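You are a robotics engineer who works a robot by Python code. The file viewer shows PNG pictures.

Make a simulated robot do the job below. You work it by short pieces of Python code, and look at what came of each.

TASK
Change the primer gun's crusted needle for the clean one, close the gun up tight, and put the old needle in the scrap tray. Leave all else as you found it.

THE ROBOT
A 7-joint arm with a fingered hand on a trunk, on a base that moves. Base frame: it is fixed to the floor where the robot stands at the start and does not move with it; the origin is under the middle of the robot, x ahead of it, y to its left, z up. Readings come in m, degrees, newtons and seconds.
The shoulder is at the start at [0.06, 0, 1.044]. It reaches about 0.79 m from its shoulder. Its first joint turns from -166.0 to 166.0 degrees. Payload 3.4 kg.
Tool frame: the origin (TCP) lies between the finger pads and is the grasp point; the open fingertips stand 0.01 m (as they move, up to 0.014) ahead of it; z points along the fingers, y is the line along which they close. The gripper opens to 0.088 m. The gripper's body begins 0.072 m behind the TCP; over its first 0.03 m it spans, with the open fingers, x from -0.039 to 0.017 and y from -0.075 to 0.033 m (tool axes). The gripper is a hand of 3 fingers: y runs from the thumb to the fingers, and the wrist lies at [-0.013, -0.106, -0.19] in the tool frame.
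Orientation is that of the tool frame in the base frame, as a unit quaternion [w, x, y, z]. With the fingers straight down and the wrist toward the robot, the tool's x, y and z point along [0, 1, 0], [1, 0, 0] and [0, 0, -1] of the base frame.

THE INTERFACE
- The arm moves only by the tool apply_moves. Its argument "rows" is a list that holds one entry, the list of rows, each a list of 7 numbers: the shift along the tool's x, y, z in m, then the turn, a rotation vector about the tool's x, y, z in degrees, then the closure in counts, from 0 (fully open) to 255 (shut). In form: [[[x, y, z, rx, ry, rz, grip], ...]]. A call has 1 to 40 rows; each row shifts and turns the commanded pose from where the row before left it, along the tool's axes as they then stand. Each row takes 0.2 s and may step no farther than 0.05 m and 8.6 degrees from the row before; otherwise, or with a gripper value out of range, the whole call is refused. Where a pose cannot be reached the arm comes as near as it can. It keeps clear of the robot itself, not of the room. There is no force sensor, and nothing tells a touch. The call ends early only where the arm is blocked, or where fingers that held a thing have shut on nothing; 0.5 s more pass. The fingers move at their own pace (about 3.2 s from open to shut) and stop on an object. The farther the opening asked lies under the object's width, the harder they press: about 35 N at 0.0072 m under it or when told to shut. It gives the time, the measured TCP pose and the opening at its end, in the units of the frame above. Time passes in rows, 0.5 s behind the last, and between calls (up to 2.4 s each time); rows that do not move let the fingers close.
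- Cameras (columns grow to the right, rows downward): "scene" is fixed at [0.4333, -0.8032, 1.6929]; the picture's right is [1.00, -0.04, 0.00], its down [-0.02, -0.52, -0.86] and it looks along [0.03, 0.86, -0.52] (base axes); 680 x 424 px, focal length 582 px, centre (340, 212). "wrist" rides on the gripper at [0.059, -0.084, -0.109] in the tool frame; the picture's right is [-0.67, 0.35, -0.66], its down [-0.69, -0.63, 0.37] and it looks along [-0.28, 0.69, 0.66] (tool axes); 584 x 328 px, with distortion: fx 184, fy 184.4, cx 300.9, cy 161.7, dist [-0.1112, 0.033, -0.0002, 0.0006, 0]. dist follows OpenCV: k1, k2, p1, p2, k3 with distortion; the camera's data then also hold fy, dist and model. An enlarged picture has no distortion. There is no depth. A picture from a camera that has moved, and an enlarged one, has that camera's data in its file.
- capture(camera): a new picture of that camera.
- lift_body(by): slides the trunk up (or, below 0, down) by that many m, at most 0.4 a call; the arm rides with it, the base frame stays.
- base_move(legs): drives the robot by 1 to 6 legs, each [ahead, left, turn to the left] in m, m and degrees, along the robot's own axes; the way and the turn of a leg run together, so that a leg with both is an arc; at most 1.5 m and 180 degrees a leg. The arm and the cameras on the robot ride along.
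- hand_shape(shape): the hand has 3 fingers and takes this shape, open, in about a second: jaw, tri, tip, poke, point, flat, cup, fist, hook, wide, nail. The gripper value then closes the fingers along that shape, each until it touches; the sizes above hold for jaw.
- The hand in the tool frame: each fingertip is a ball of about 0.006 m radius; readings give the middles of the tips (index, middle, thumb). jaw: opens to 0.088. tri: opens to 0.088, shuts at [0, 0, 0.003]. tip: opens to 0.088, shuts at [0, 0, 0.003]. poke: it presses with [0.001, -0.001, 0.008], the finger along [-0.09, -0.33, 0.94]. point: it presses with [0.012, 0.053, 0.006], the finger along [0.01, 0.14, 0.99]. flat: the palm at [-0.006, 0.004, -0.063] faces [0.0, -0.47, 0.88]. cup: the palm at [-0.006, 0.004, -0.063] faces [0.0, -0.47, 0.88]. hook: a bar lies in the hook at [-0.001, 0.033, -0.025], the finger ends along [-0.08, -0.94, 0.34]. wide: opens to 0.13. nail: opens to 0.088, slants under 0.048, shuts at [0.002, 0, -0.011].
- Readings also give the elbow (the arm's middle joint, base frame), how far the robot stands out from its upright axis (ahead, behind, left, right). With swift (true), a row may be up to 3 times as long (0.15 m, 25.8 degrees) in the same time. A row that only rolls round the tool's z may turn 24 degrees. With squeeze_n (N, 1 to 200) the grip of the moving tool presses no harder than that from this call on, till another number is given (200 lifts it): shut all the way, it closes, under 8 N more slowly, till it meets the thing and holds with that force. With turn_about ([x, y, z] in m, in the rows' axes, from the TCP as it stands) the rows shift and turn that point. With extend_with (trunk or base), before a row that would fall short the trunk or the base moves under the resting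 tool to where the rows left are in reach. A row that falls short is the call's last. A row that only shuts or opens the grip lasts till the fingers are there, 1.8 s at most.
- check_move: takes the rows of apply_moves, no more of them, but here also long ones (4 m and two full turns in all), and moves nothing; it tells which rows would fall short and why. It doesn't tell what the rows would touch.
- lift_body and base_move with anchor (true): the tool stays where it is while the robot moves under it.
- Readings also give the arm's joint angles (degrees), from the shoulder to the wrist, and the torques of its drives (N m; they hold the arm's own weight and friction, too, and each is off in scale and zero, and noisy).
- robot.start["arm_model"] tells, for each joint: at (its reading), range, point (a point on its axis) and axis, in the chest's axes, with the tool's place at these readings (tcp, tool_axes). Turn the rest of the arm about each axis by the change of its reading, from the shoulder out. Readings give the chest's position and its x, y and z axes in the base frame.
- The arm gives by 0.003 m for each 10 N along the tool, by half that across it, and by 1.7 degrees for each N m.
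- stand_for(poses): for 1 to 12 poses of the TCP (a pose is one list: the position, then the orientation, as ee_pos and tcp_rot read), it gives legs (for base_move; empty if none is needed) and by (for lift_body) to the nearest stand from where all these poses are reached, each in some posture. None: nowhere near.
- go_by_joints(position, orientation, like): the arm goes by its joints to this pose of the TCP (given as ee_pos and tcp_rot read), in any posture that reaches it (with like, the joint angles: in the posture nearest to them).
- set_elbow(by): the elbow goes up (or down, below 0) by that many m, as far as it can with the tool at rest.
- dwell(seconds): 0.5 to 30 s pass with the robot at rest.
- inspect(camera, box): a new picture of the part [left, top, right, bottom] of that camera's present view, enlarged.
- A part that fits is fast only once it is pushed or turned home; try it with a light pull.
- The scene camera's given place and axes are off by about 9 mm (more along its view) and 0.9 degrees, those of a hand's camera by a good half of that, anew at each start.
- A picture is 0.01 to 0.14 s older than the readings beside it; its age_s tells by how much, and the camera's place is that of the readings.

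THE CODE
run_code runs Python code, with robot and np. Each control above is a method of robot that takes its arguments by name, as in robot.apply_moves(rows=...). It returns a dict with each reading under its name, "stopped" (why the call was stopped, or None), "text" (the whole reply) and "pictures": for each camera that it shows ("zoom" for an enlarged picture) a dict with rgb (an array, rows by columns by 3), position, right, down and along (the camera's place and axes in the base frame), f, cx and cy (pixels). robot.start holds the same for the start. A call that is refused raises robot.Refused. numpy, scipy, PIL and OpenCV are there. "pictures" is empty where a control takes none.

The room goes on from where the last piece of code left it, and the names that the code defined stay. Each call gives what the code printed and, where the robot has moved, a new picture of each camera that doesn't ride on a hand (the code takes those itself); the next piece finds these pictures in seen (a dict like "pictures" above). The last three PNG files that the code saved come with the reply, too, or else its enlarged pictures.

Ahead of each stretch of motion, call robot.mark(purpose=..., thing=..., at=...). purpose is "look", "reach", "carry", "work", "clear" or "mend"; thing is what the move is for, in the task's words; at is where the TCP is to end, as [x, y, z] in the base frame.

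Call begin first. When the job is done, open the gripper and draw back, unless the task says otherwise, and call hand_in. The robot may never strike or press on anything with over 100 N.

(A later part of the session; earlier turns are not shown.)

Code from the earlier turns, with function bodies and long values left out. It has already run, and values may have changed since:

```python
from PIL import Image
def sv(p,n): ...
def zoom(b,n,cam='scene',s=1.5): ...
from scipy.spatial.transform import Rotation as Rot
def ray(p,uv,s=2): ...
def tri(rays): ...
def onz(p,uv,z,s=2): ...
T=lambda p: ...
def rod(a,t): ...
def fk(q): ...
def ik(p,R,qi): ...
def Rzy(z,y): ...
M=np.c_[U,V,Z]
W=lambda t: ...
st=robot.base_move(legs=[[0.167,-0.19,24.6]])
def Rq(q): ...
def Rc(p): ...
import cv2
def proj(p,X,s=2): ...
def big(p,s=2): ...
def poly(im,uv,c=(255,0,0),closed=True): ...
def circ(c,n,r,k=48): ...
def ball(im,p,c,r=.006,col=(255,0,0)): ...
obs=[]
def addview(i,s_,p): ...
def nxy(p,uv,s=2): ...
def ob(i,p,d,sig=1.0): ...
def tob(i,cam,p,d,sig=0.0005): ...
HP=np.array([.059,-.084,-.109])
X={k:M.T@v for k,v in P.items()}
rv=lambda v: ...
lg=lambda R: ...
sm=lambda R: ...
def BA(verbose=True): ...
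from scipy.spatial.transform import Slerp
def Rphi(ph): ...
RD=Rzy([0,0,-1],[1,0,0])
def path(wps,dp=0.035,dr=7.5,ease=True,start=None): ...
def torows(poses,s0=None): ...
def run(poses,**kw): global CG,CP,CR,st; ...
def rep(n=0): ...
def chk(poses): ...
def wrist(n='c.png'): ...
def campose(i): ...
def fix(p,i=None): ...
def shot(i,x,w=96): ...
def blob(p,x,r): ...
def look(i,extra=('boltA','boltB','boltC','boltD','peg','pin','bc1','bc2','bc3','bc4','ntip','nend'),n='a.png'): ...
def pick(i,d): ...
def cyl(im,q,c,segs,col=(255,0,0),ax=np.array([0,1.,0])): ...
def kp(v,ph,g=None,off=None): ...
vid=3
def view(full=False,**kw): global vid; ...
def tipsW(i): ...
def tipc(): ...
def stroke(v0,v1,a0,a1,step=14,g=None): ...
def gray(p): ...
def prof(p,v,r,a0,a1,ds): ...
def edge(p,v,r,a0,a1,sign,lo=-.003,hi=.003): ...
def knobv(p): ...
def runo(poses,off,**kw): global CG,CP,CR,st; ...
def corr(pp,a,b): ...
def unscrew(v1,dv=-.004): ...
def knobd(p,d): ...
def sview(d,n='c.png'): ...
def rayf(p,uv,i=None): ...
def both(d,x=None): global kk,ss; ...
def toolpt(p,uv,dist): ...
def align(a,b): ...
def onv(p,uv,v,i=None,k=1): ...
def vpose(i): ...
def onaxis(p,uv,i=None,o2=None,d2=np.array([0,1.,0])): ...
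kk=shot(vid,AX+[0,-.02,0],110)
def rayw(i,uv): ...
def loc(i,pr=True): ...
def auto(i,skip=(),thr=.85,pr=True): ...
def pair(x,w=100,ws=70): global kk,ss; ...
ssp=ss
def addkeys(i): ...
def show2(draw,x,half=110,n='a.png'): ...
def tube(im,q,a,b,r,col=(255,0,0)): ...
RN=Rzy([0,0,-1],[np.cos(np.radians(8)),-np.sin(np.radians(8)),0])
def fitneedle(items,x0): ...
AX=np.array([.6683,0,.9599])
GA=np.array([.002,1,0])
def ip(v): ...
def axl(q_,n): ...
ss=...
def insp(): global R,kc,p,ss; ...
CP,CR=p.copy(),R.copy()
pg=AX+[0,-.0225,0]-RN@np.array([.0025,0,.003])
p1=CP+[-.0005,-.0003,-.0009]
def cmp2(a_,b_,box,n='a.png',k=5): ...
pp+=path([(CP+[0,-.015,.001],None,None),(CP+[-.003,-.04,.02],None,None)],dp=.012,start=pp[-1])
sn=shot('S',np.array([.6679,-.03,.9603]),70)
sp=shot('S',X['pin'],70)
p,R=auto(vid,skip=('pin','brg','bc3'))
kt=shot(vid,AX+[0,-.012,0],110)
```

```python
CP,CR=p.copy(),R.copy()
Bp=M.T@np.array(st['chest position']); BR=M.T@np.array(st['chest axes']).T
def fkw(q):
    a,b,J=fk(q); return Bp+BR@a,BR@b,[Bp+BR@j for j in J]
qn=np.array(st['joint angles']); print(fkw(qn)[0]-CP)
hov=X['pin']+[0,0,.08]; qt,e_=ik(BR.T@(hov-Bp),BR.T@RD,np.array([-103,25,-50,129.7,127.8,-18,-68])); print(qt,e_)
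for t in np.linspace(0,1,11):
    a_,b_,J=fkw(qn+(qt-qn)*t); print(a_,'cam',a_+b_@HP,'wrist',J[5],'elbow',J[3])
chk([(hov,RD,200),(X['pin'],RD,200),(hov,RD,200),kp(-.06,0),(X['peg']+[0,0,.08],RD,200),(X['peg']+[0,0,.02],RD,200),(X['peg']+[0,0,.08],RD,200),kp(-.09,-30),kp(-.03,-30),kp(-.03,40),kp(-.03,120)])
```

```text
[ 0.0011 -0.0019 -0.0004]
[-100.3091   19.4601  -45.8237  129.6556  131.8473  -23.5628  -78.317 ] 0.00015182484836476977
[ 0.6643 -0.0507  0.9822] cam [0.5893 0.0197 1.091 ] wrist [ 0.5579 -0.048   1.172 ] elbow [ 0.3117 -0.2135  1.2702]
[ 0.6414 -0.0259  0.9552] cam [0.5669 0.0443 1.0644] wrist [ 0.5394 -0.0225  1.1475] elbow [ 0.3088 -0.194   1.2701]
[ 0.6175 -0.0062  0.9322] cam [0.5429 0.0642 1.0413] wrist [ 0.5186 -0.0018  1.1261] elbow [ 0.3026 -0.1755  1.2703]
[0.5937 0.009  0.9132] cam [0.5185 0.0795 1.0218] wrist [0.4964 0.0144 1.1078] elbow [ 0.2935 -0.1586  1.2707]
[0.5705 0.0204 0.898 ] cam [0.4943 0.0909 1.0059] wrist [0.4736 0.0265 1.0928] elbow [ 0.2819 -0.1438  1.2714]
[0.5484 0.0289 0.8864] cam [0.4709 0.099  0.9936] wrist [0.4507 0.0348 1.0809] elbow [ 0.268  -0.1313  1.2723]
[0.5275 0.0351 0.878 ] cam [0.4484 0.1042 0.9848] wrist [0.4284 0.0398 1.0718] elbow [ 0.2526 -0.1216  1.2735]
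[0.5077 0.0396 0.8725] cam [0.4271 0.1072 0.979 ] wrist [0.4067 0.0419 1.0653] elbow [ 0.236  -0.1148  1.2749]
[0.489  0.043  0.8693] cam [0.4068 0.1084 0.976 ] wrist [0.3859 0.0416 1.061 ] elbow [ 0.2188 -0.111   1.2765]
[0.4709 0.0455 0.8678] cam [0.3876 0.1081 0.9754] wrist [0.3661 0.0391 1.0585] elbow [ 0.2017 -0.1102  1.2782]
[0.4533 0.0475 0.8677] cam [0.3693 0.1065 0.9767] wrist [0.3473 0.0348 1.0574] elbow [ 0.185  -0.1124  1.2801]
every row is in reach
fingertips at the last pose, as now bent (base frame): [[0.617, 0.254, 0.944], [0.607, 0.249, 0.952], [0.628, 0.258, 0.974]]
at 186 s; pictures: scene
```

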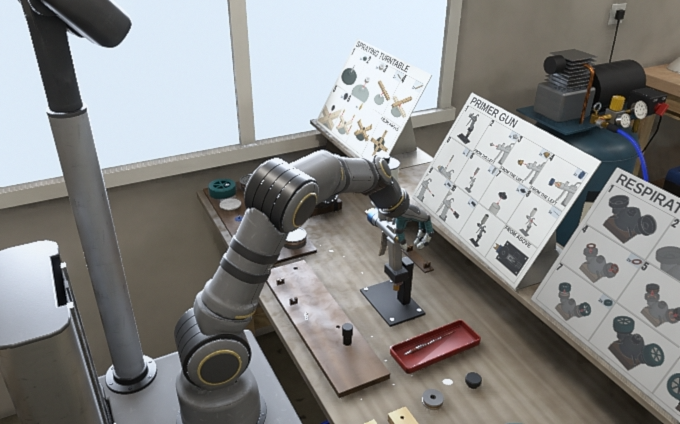

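```python
GO=np.array([-.0017,.0015,0]); top=onv(sp,(688,381),.7962,None,2); print(top-X['pin'])
tp=np.r_[X['pin'][:2],.7945]-RD@GO
robot.mark(purpose='reach',thing="needle's spring",at=W(tp).tolist())
pp=path([([.60,-.055,.975],None,None),([.50,.01,.90],RD,None),(tp+[0,0,.045],RD,195)],dp=.03); pp+=path([(tp+[0,0,.014],RD,195)],dp=.011,start=pp[-1])
run(pp); view(); p,R=auto(vid,skip=('pin','brg')); pair(X['pin']+[0,0,.005])
sn=shot('S',np.array([.6679,-.03,.9603]),70); cmp2(ssp,sn,(240,110,380,240))
```

```text
[ 0.0002 -0.0007  0.0085]
rows 13 t 188.8 stopped None pos [0.4508 0.049  0.8088] err mm [-1.  -0.2  0.3] deg [-0.06  0.1  -0.1 ] open 0.0187
  tips [[0.0047, 0.0161, 0.0049], [-0.0099, 0.0165, 0.004], [-0.0004, -0.0177, 0.0032]] 
  q [-22.7, 30.3, 35.6, 129.2, 86.3, -45.0, -45.4] tq [-0.33, -7.05, 1.23, -3.41, -0.26, -0.33, 0.08] chest z 1.0423
loc {'bc3': [-0.0, 0.1], 'd6': [-0.7, 0.1], 'd8': [0.2, 0.1], 'd9': [-0.0, -0.1], 'boltA': [0.7, -0.2]} sd mm [0.19 0.3  0.26] 
 err mm [-0.99 -0.99  0.54] deg [-0.06  0.05 -0.13]
at 189 s; pictures: scene, b.png, c.png, a.png
```

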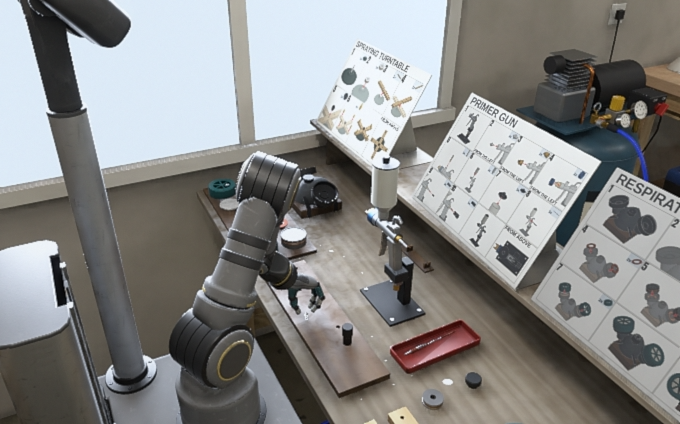

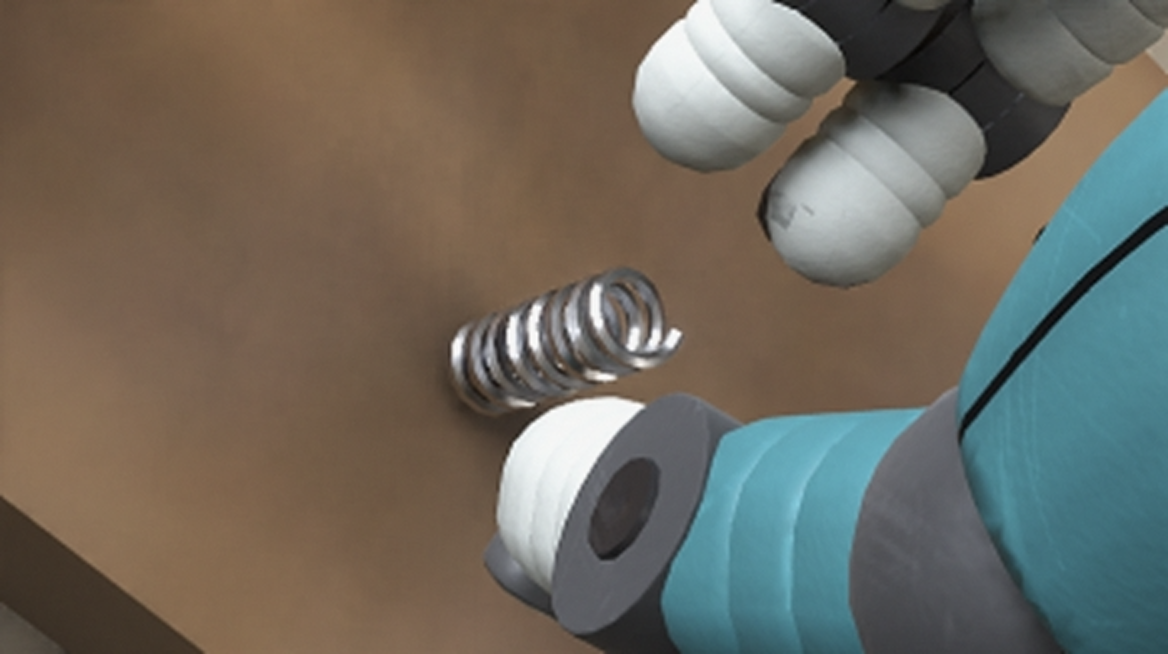

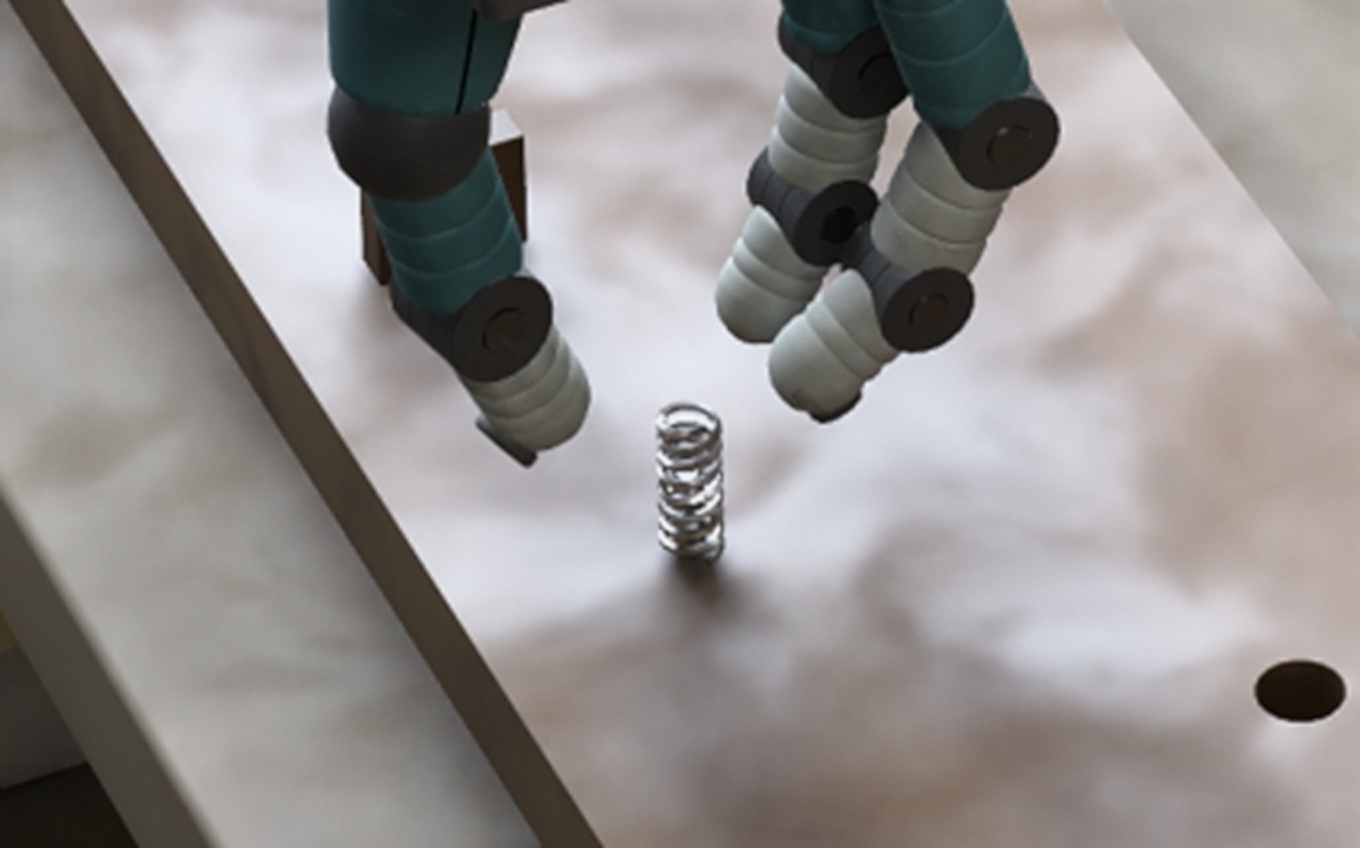

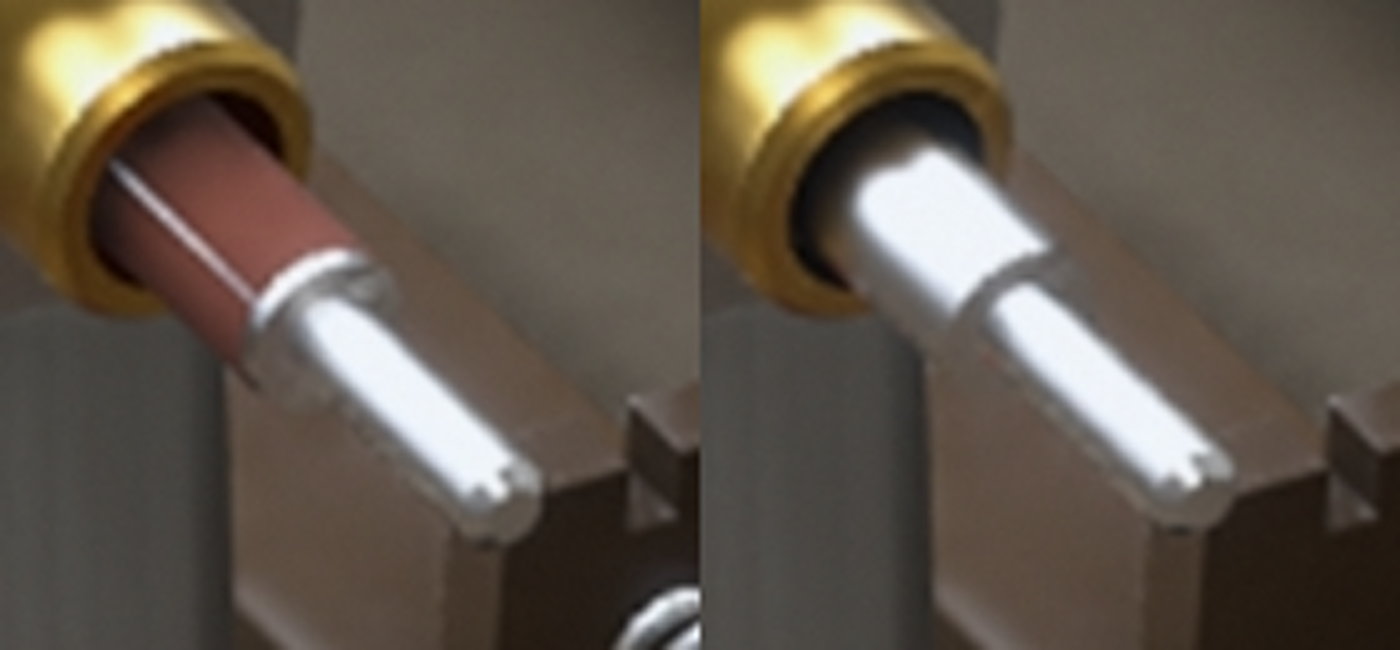

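```python
top,r1=tri([rayf(ss,(688,421)),rayf(kk,(637,318))]); bot,r2=tri([rayf(ss,(691,541)),rayf(kk,(482,367))]); print(top-X['pin'],bot-X['pin'],r1,r2)
def simq(poses,q,p0,R0_,every=2):
    q=np.array(q,float)
    for n,(pp_,RR,g) in enumerate(poses):
        for s in (.34,.67,1):
            pt=p0+(pp_-p0)*s; Rt=rv(lg(RR@R0_.T)*s)@R0_
            for it in range(3):
                a_,b_,_=fkw(q); e_=np.r_[pt-a_,lg(Rt@b_.T)*.2]; J=np.zeros((6,7))
                for j in range(7):
                    d=np.zeros(7);d[j]=.01; a2,b2,_=fkw(q+d); J[:,j]=np.r_[a2-a_,lg(b2@b_.T)*.2]/np.radians(.01)
                q+=np.degrees(J.T@np.linalg.solve(J@J.T+1e-5*np.eye(6),e_))
        p0,R0_=pp_,RR
        if n%every==0 or n==len(poses)-1: print(n,q.round(0))
    return q
s0=(tp,RD,255)
def topath(s0,end):
    return path([(s0[0]+[0,0,.04],None,None),([.52,.0,.91],Slerp([0,1],Rot.from_matrix([s0[1],end[1]]))(.3).as_matrix(),None),([.62,-.075,.955],Slerp([0,1],Rot.from_matrix([s0[1],end[1]]))(.85).as_matrix(),None),(end[0],end[1],None)],dp=.025,dr=6.5,start=s0)
pp=topath(s0,kp(-.07,0)); q1=simq(pp,st['joint angles'],CP,CR); chk([s0]+pp)
```

```text
[ 0.     -0.0012  0.0089] [ 0.0002 -0.0007 -0.0105] [np.float64(0.00014580860141513184), np.float64(0.0001458086014151287)] [np.float64(4.185001906606771e-05), np.float64(4.18500190658464e-05)]
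0 [-23.  31.  36. 129.  86. -45. -45.]
2 [-16.  17.  39. 134.  91. -35. -48.]
4 [ -4.   6.  34. 139.  71. -13. -31.]
6 [ 47.  11.  70. 139. -11. -10.  41.]
8 [ 66.  35.  78. 138. -27. -11.  40.]
10 [ 74.  62.  78. 132. -39.  -5.  36.]
12 [ 76.  89.  80. 123. -46.   5.  31.]
14 [ 71. 111.  86. 111. -46.  13.  24.]
15 [ 69. 115.  88. 108. -45.  15.  22.]
every row is in reach
fingertips at the last pose, as now bent (base frame): [[0.649, 0.224, 0.967], [0.649, 0.224, 0.953], [0.619, 0.21, 0.962]]
at 189 s; pictures: scene
```

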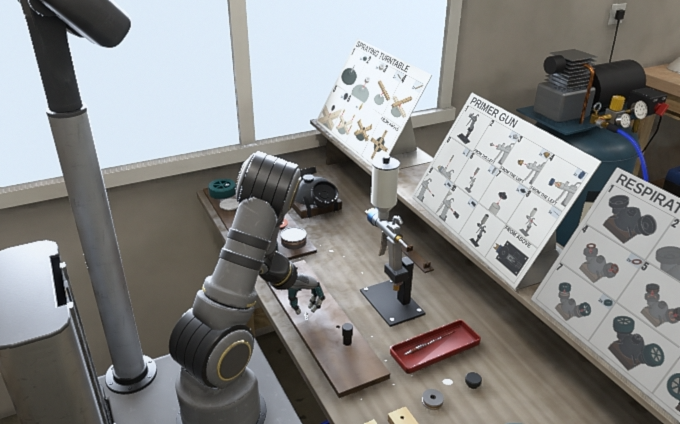

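```python
hov=tp+[0,0,.08]; qa,_=ik(BR.T@(hov-Bp),BR.T@RD,np.array(st['joint angles'])); e0=kp(-.085,0); qb,_=ik(BR.T@(e0[0]-Bp),BR.T@e0[1],np.array([-22,50,-28,107,133,90,-55.])); print(qa,qb)
for t in np.linspace(0,1,11):
    a_,b_,J=fkw(qa+(qb-qa)*t); print(a_,'cam',a_+b_@HP,'wrist',J[5],'z',b_[:,2])
CP,CR=p.copy(),R.copy()
tp=np.r_[(top*.7+bot*.3)[:2],.7948]-RD@GO
run(path([(tp,RD,205)],dp=.004)); view(); p,R=auto(vid,skip=('pin','brg')); pair(X['pin']+[0,0,.005]); print(R.T@(top-p))
```

```text
[-17.3757  16.8982  41.9261 129.4238 104.5486 -42.907  -62.3954] [-19.1692  49.5769 -30.9842 107.6763 131.3967  91.1692 -55.01  ]
[0.4518 0.0492 0.8745] cam [0.3678 0.1082 0.9835] wrist [0.3458 0.0365 1.0642] z [-0.  0. -1.]
[0.4619 0.0626 0.8517] cam [0.3977 0.1054 0.98  ] wrist [0.3826 0.022  1.0503] z [-0.1379  0.1707 -0.9756]
[0.4782 0.074  0.8383] cam [0.4306 0.0962 0.9785] wrist [0.417  0.0024 1.0345] z [-0.2249  0.3502 -0.9093]
[0.5015 0.0806 0.8332] cam [0.4649 0.0795 0.9784] wrist [ 0.4483 -0.022   1.0177] z [-0.2584  0.5233 -0.812 ]
[0.531  0.0797 0.8355] cam [0.4987 0.0549 0.9795] wrist [ 0.4761 -0.0508  1.0008] z [-0.2443  0.6766 -0.6947]
[0.5642 0.0698 0.8441] cam [0.5295 0.0227 0.9819] wrist [ 0.4999 -0.0834  0.9847] z [-0.1955  0.8005 -0.5665]
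[0.5978 0.0504 0.8585] cam [ 0.5552 -0.0159  0.9858] wrist [ 0.5197 -0.1191  0.9706] z [-0.1287  0.891  -0.4353]
[0.6279 0.0226 0.8782] cam [ 0.574  -0.059   0.9916] wrist [ 0.5354 -0.157   0.9592] z [-0.0617  0.9497 -0.3072]
[ 0.6511 -0.0113  0.9027] cam [ 0.5849 -0.1045  0.9993] wrist [ 0.5472 -0.1962  0.9514] z [-0.0105  0.9821 -0.1878]
[ 0.6646 -0.0482  0.9309] cam [ 0.5876 -0.1501  1.0091] wrist [ 0.5556 -0.2358  0.9478] z [ 0.0125  0.9964 -0.0833]
[ 0.6668 -0.085   0.9616] cam [ 0.5828 -0.194   1.0206] wrist [ 0.5609 -0.2747  0.949 ] z [-0.  1. -0.]
rows 4 t 190.1 stopped None pos [0.4545 0.0488 0.7947] err mm [ 2.6  0.7 -0.1] deg [-0.06  0.1  -0.1 ] open 0.0166
  tips [[0.005, 0.0153, 0.0037], [-0.0091, 0.0158, 0.0027], [0.0, -0.0162, 0.0039]] 
  q [-23.8, 33.7, 34.1, 128.0, 82.8, -45.6, -42.7] tq [0.06, -7.34, 1.17, -3.19, -0.26, -0.3, 0.08] chest z 1.0423
loc {'bc3': [-0.6, 0.4], 'd6': [-0.2, 1.2], 'd9': [-0.5, 0.0], 'boltA': [1.3, -1.3]} sd mm [0.21 0.31 0.26] 
 err mm [ 1.79  1.48 -0.  ] deg [-0.    0.13 -0.14]
[-0.0033 -0.0003 -0.0017]
at 190 s; pictures: scene, w.png, b.png, c.png
```

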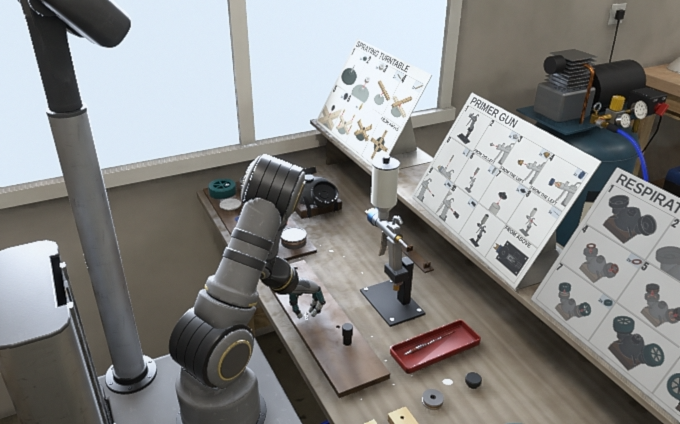

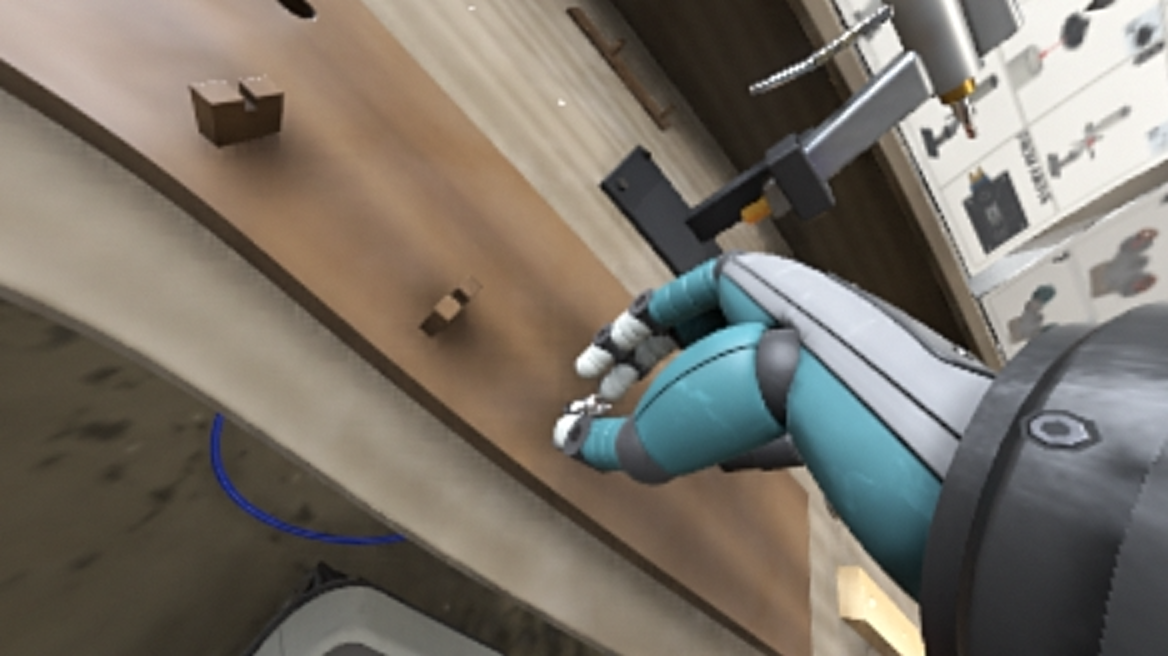

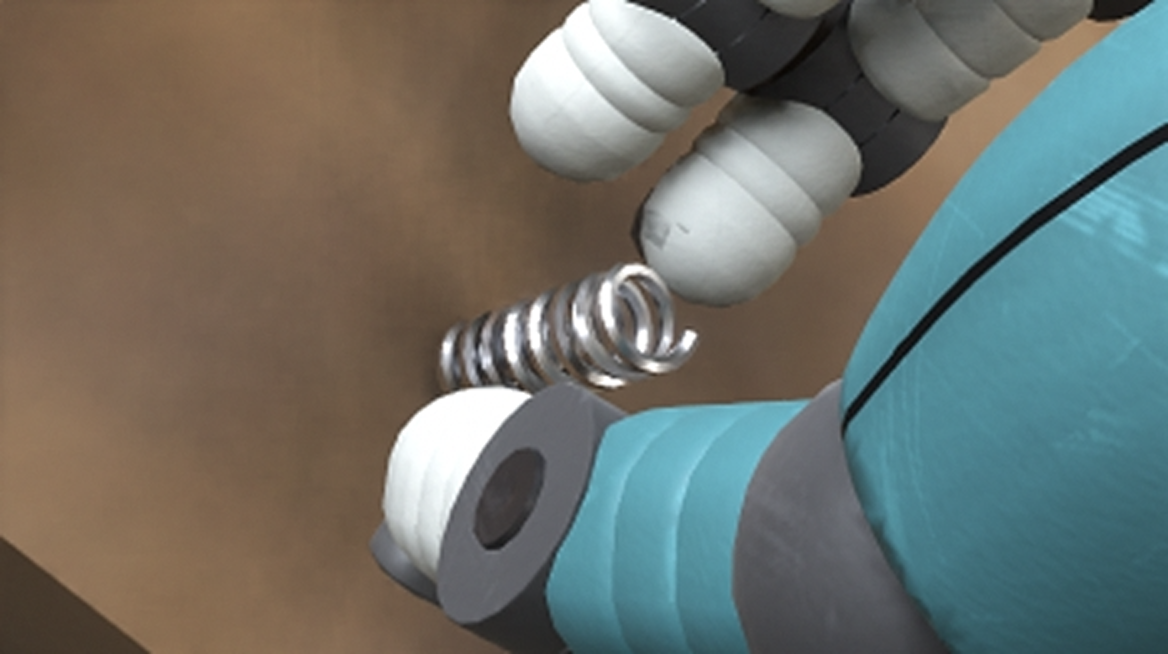

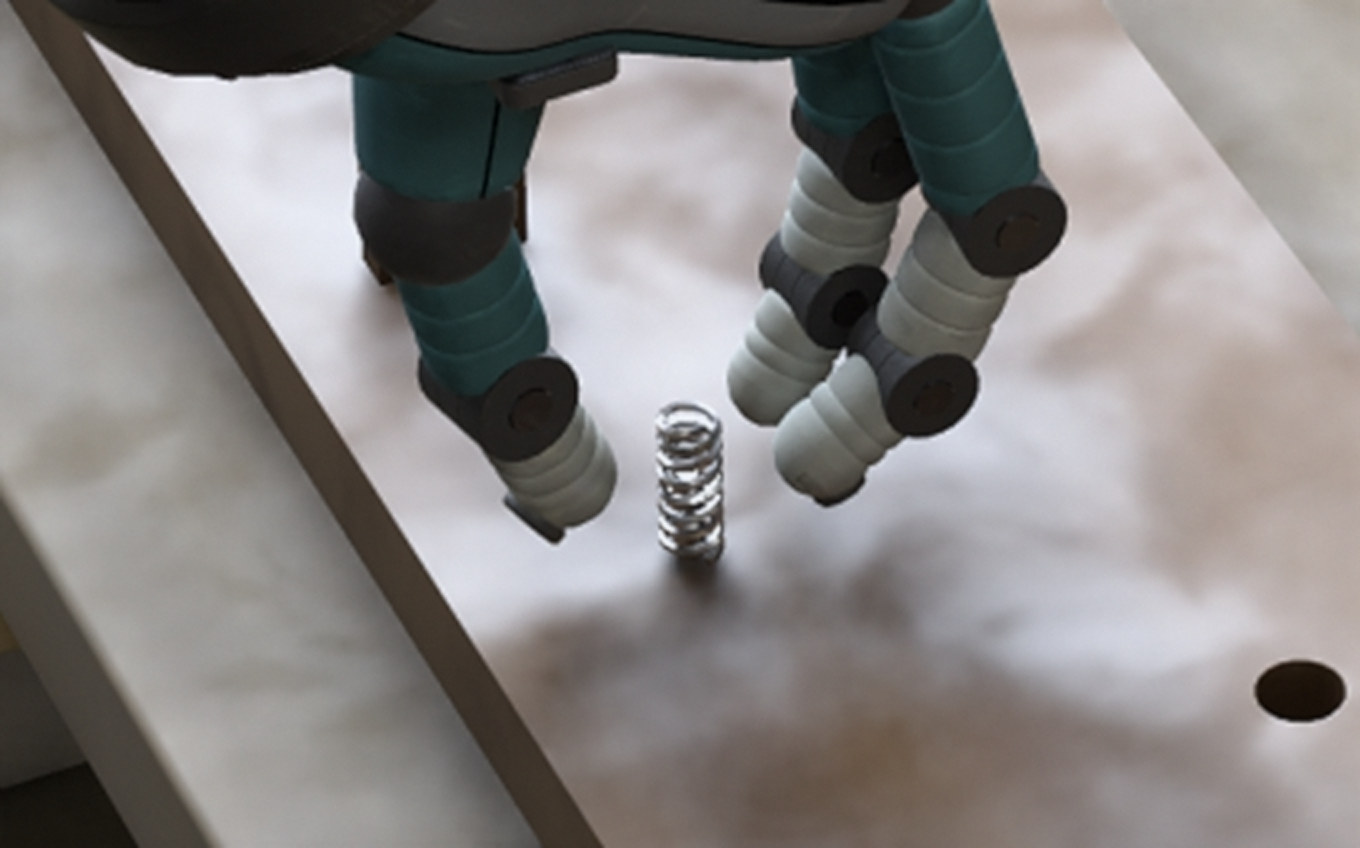

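```python
X['stop']=top.copy(); ob(vid,kk,{'stop':(649,319)},2); p,R=loc(vid); d=(tp-p)*[.75,.75,0]; print(d)
run([(CP+d,CR,216),(CP+d,CR,216)]); view(); p,R=auto(vid,skip=('pin','brg')); pair(X['pin']+[0,0,.005]); print(R.T@(top-p),proj(fix(kk),top))
```

```text
loc {'bc3': [-0.4, 0.1], 'd6': [-0.1, 1.2], 'd9': [-0.4, 0.0], 'boltA': [1.5, -1.3], 'stop': [-0.6, 0.3]} sd mm [0.16 0.19 0.21] 
 err mm [ 1.72  1.54 -0.15] deg [-0.01  0.09 -0.15]
[-0.0013 -0.0012  0.    ]
rows 2 t 191.2 stopped None pos [0.4528 0.0484 0.795 ] err mm [2.3 1.4 0.2] deg [-0.06  0.1  -0.1 ] open 0.0102
  tips [[0.0043, 0.0124, 0.0043], [-0.0089, 0.0118, 0.0038], [-0.0001, -0.014, 0.0032]] 
  q [-23.7, 33.5, 34.0, 128.6, 82.5, -45.5, -42.2] tq [0.48, -8.44, 1.52, -2.94, -0.13, -0.24, 0.01] chest z 1.0423
loc {'bc3': [-0.7, 0.4], 'd6': [-0.6, 0.9], 'd9': [-0.1, 0.1], 'boltA': [1.3, -1.0]} sd mm [0.21 0.32 0.27] 
 err mm [ 1.89  0.67 -0.57] deg [-0.06  0.09 -0.12]
[-0.0014  0.0009 -0.0023] [637.3405 323.3445]
at 191 s; pictures: scene, w.png, b.png, c.png
```

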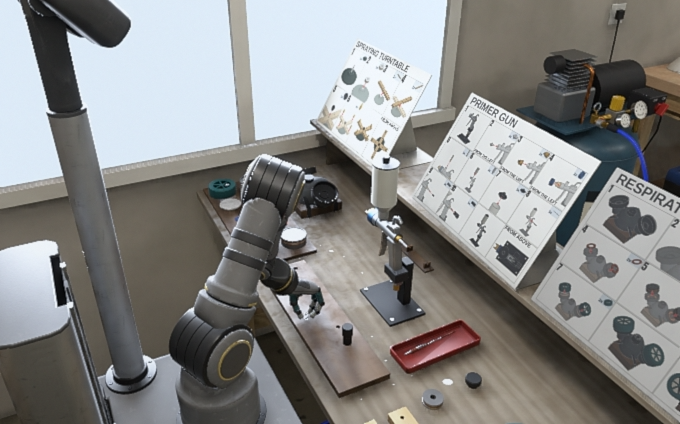

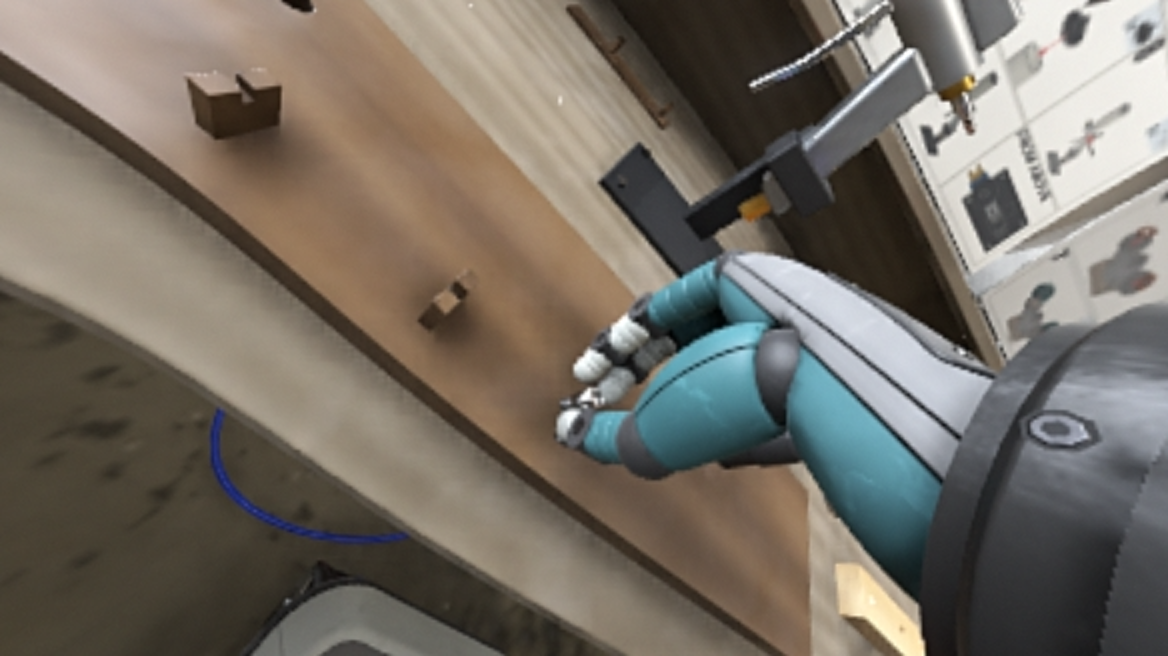

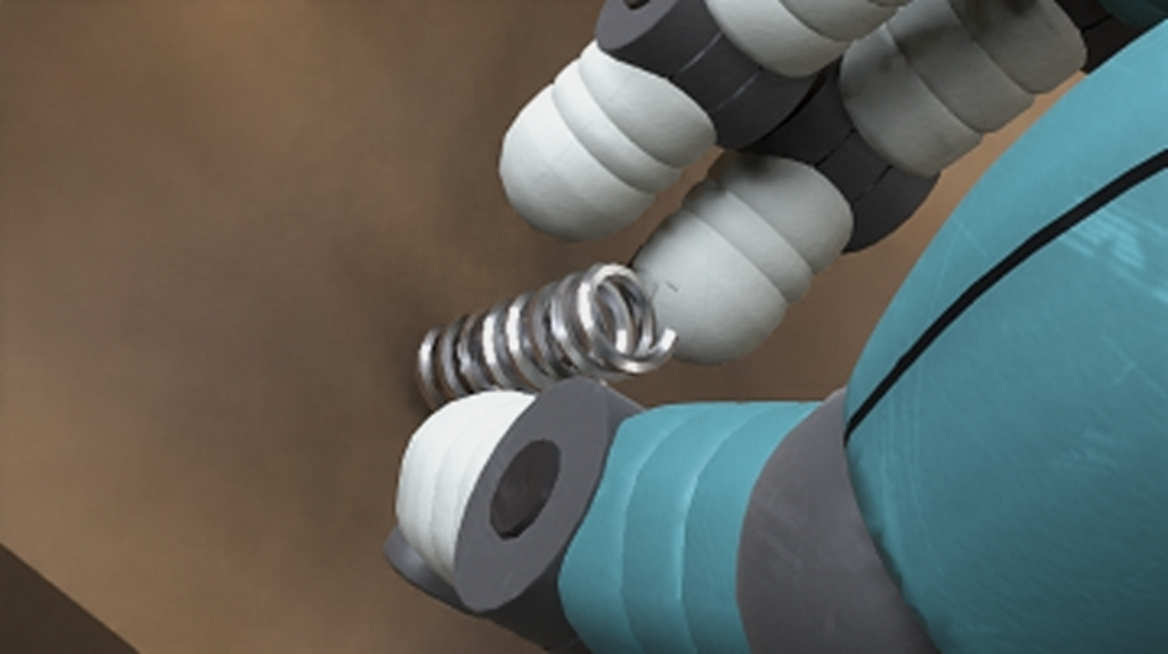

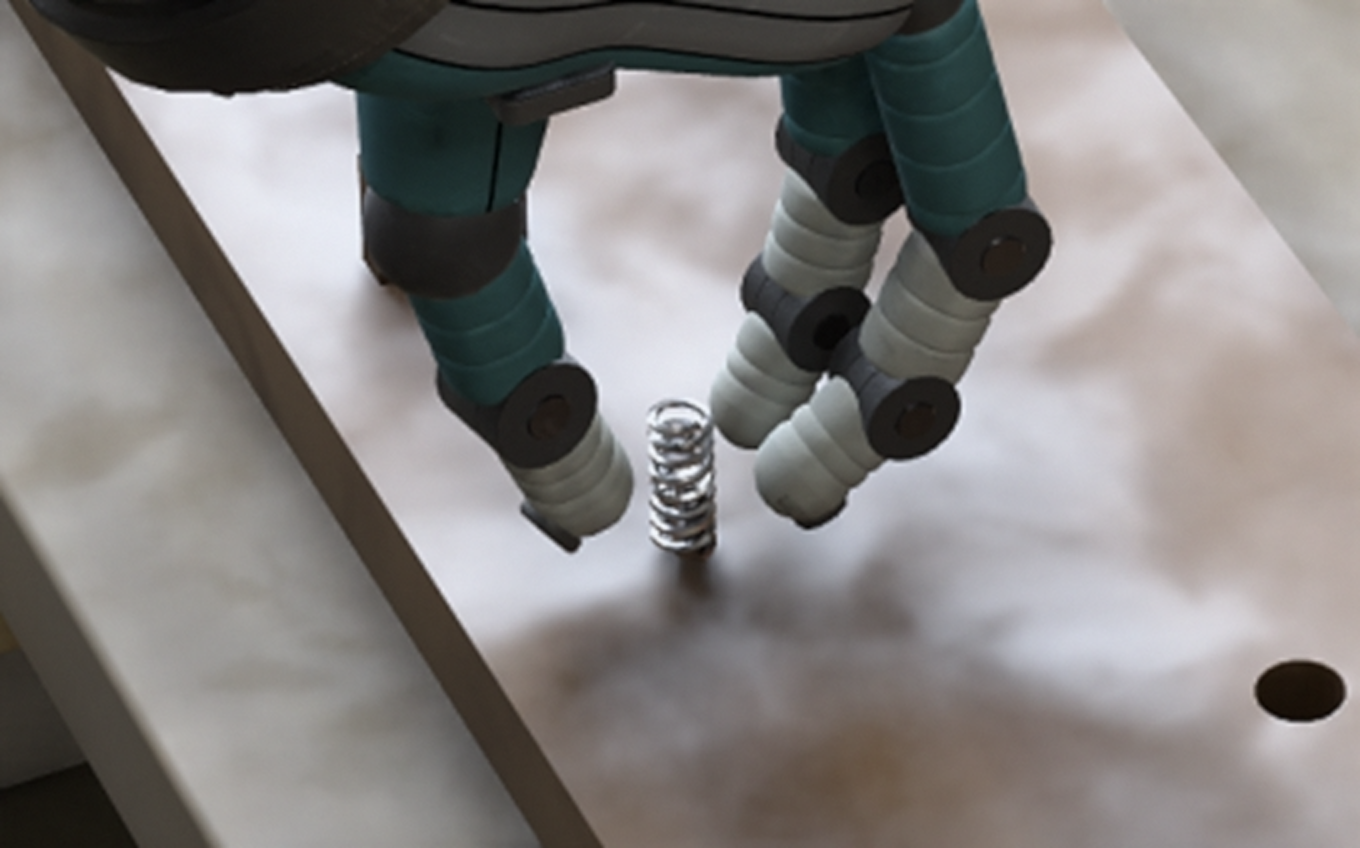

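```python
obs[:]=[o for o in obs if o[1]!='stop']; X.pop('stop')
p1=CP+[-.0004,.0004,0]
run([(p1,CR,216),(p1,CR,248),(p1,CR,248),(p1,CR,248)],squeeze_n=3)
robot.mark(purpose='carry',thing="needle's spring (onto the clean needle)",at=W(kp(-.029,0)[0]).tolist())
run(path([(CP+[0,0,.007],None,None)],dp=.002))
view(); p,R=auto(vid,skip=('pin','brg')); pair(X['pin']+[0,0,.008])
```

```text
rows 4 t 192.5 stopped None pos [0.4522 0.0484 0.7939] err mm [ 2.   1.  -0.9] deg [-0.06  0.1  -0.1 ] open 0.0044
  tips [[0.0052, 0.0076, 0.0032], [-0.0095, 0.0056, 0.003], [0.0, -0.0069, 0.0022]] 
  q [-23.8, 33.7, 34.0, 128.4, 82.5, -45.6, -42.2] tq [0.09, -7.89, 1.63, -3.43, -0.2, -0.32, 0.05] chest z 1.0423
rows 4 t 193.9 stopped None pos [0.4522 0.0492 0.8004] err mm [ 2.1  1.8 -1.4] deg [-0.06  0.1  -0.1 ] open 0.0031
  tips [[0.005, 0.0071, 0.0033], [-0.0095, 0.0056, 0.003], [0.0, -0.0069, 0.0022]] 
  q [-23.4, 32.1, 34.7, 128.7, 84.4, -45.3, -43.8] tq [-0.25, -8.29, 1.32, -3.77, -0.16, -0.37, -0.01] chest z 1.0423
loc {'bc3': [-0.5, 0.3], 'd6': [-0.5, 1.0], 'd8': [-0.4, -0.4], 'd9': [0.3, 0.3], 'boltA': [1.3, -0.8]} sd mm [0.19 0.33 0.25] 
 err mm [ 1.7   1.4  -0.57] deg [-0.08  0.06 -0.16]
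at 194 s; pictures: scene, w.png, b.png, c.png
```

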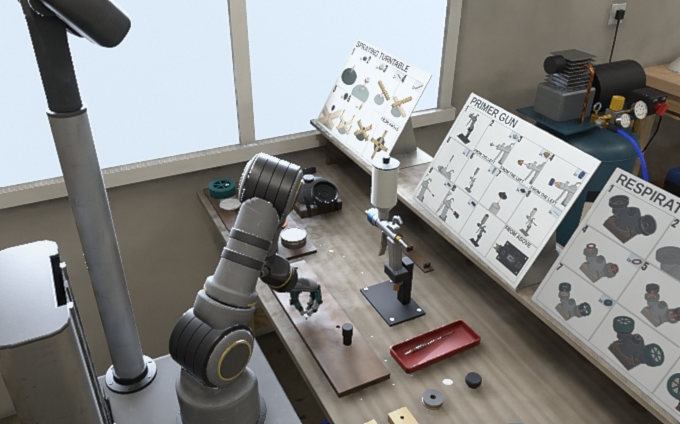

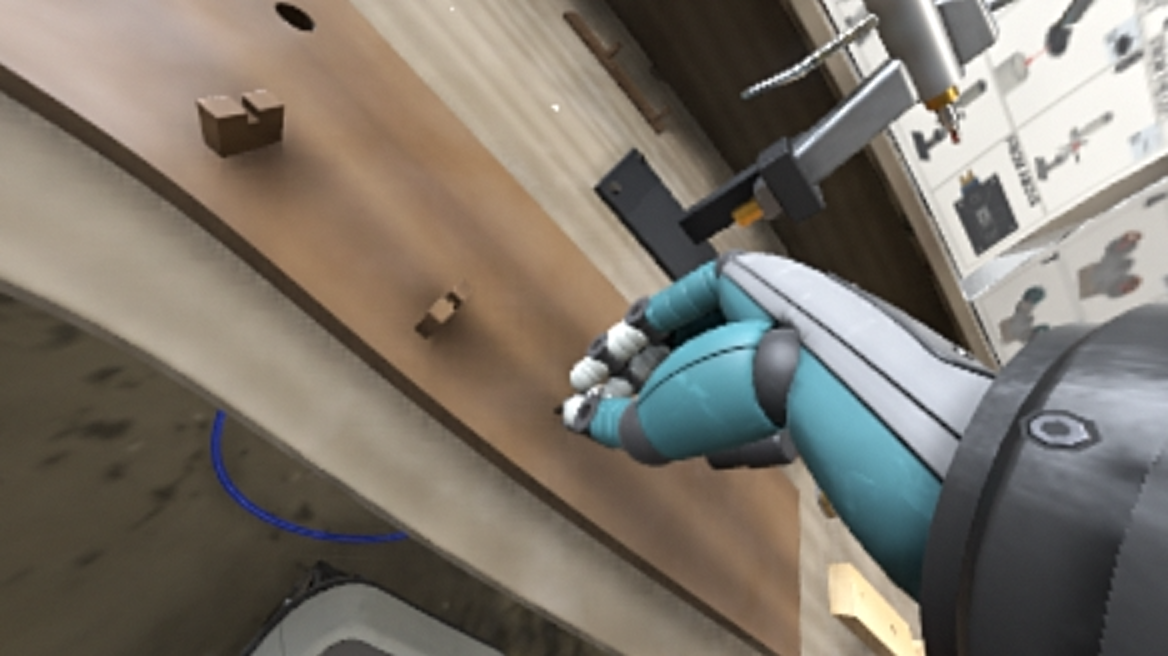

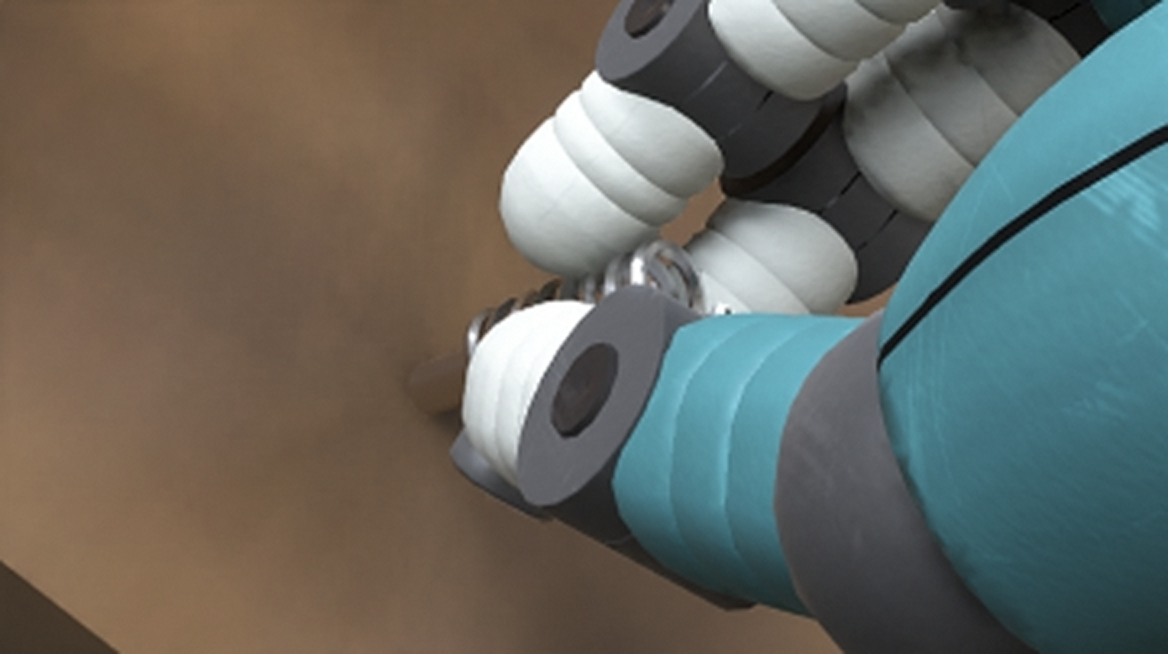

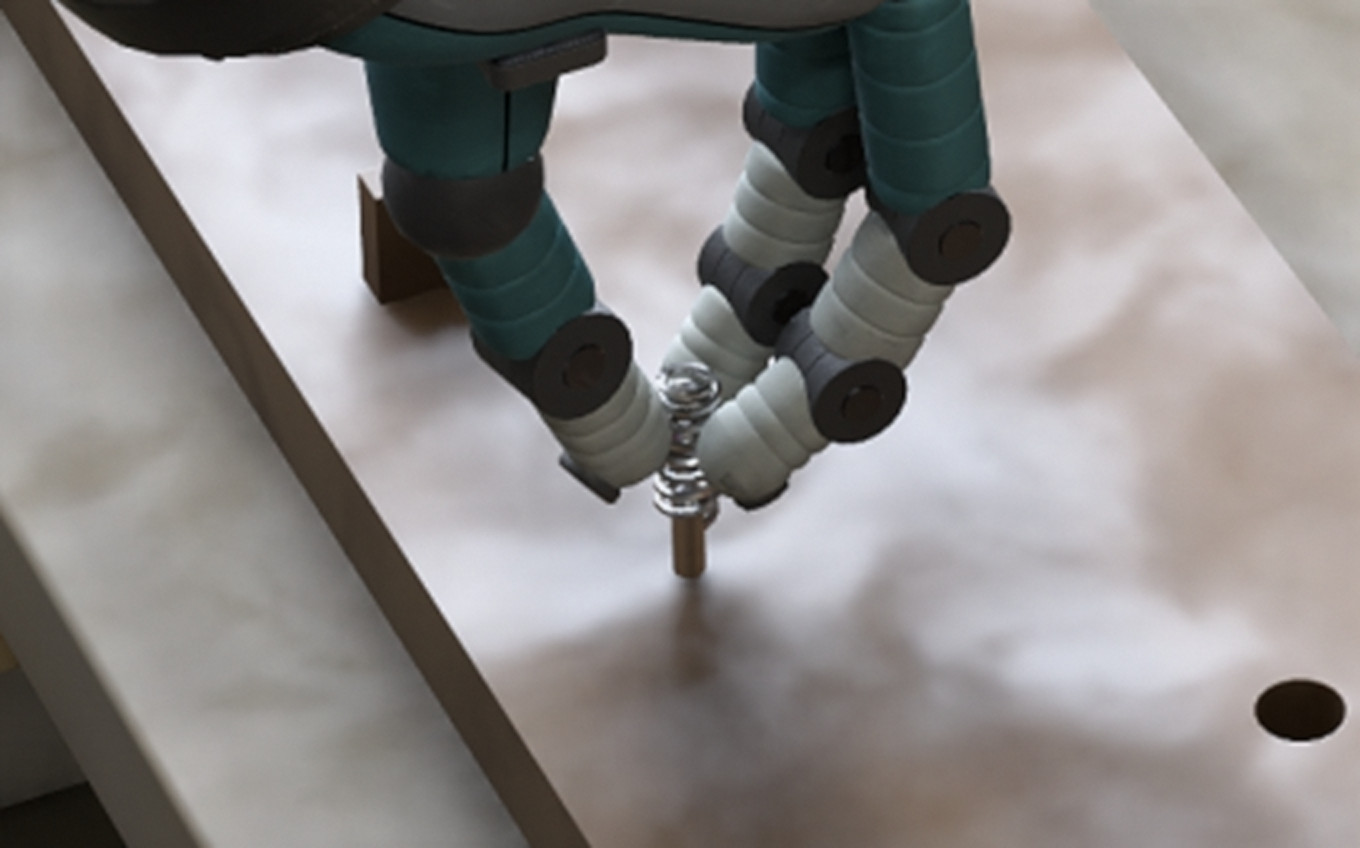

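```python
run(path([(CP+[0,0,.013],None,None)],dp=.003))
view(); p,R=auto(vid,skip=('brg',)); pair(X['pin']+[0,0,.016])
mid=np.array([.50,-.07,.94]); pp=path([(CP+[0,0,.05],None,None),(mid,RD,None)],dp=.025); qa=simq(pp,st['joint angles'],CP,CR,3)
e0=kp(-.09,0); qb,_=ik(BR.T@(e0[0]-Bp),BR.T@e0[1],np.array([-22,50,-28,107,133,90,-55.])); print(qa,qb)
for t in np.linspace(0,1,11):
    a_,b_,J=fkw(qa+(qb-qa)*t); print(a_,'cam',a_+b_@HP,'wrist',J[5],'z',b_[:,2])
```

```text
rows 5 t 195.1 stopped None pos [0.4525 0.0476 0.8146] err mm [ 2.3  0.2 -0.2] deg [ 0.03  0.16 -0.1 ] open 0.0031
  tips [[0.005, 0.0071, 0.0033], [-0.0095, 0.0056, 0.003], [0.0, -0.0069, 0.0022]] 
  q [-22.4, 29.2, 35.8, 129.4, 87.4, -44.5, -46.5] tq [0.48, -7.7, 1.32, -3.35, -0.12, -0.26, 0.03] chest z 1.0436
loc {'pin': [-6.8, 0.3], 'bc3': [1.3, -1.8], 'd6': [0.3, 1.0], 'd8': [0.4, -0.4], 'd9': [0.3, -0.2], 'boltA': [1.1, 0.6]} sd mm [0.2  0.27 0.43] 
 err mm [ 1.24  1.39 -1.85] deg [-0.12 -0.19 -0.34]
0 [-22.  26.  37. 130.  91. -44. -49.]
3 [-15.  13.  43. 131. 108. -41. -66.]
6 [ -6.  -2.  40. 135. 126. -31. -90.]
9 [  -3.   -9.   29.  139.  139.  -23. -112.]
[  -3.2022   -9.3362   28.7365  138.5534  138.9764  -23.042  -112.2144] [-18.6376  49.7757 -31.2701 107.491  130.9786  91.6934 -54.8094]
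[ 0.5  -0.07  0.94] cam [ 0.416 -0.011  1.049] wrist [ 0.3941 -0.0826  1.1298] z [-0.  0. -1.]
[ 0.5324 -0.0435  0.9407] cam [ 0.4477 -0.0077  1.0588] wrist [ 0.4212 -0.0949  1.1206] z [ 0.026   0.2284 -0.9732]
[ 0.565  -0.0259  0.944 ] cam [ 0.4789 -0.0123  1.0657] wrist [ 0.4473 -0.1094  1.1069] z [ 0.0601  0.4294 -0.9011]
[ 0.5966 -0.0174  0.9483] cam [ 0.508  -0.0242  1.0687] wrist [ 0.4714 -0.126   1.0894] z [ 0.1008  0.5955 -0.797 ]
[ 0.6254 -0.0171  0.9523] cam [ 0.5335 -0.0421  1.0678] wrist [ 0.4929 -0.1445  1.0689] z [ 0.1422  0.7251 -0.6738]
[ 0.6497 -0.0236  0.9554] cam [ 0.5542 -0.0646  1.0632] wrist [ 0.5113 -0.1647  1.0466] z [ 0.1764  0.8213 -0.5425]
[ 0.668  -0.0348  0.9577] cam [ 0.5695 -0.0902  1.0558] wrist [ 0.5265 -0.1864  1.0237] z [ 0.1949  0.8901 -0.412 ]
[ 0.6791 -0.0486  0.9592] cam [ 0.5792 -0.1176  1.0468] wrist [ 0.5385 -0.2093  1.0015] z [ 0.1903  0.9383 -0.2887]
[ 0.6826 -0.0632  0.9602] cam [ 0.584  -0.1454  1.0373] wrist [ 0.5479 -0.2329  0.981 ] z [ 0.1574  0.9715 -0.1774]
[ 0.6784 -0.0773  0.961 ] cam [ 0.5847 -0.1728  1.0282] wrist [ 0.5551 -0.2566  0.9633] z [ 0.0937  0.9923 -0.0809]
[ 0.6668 -0.09    0.9616] cam [ 0.5828 -0.199   1.0206] wrist [ 0.5609 -0.2797  0.949 ] z [ 0.  1. -0.]
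at 195 s; pictures: scene, w.png, b.png, c.png
```

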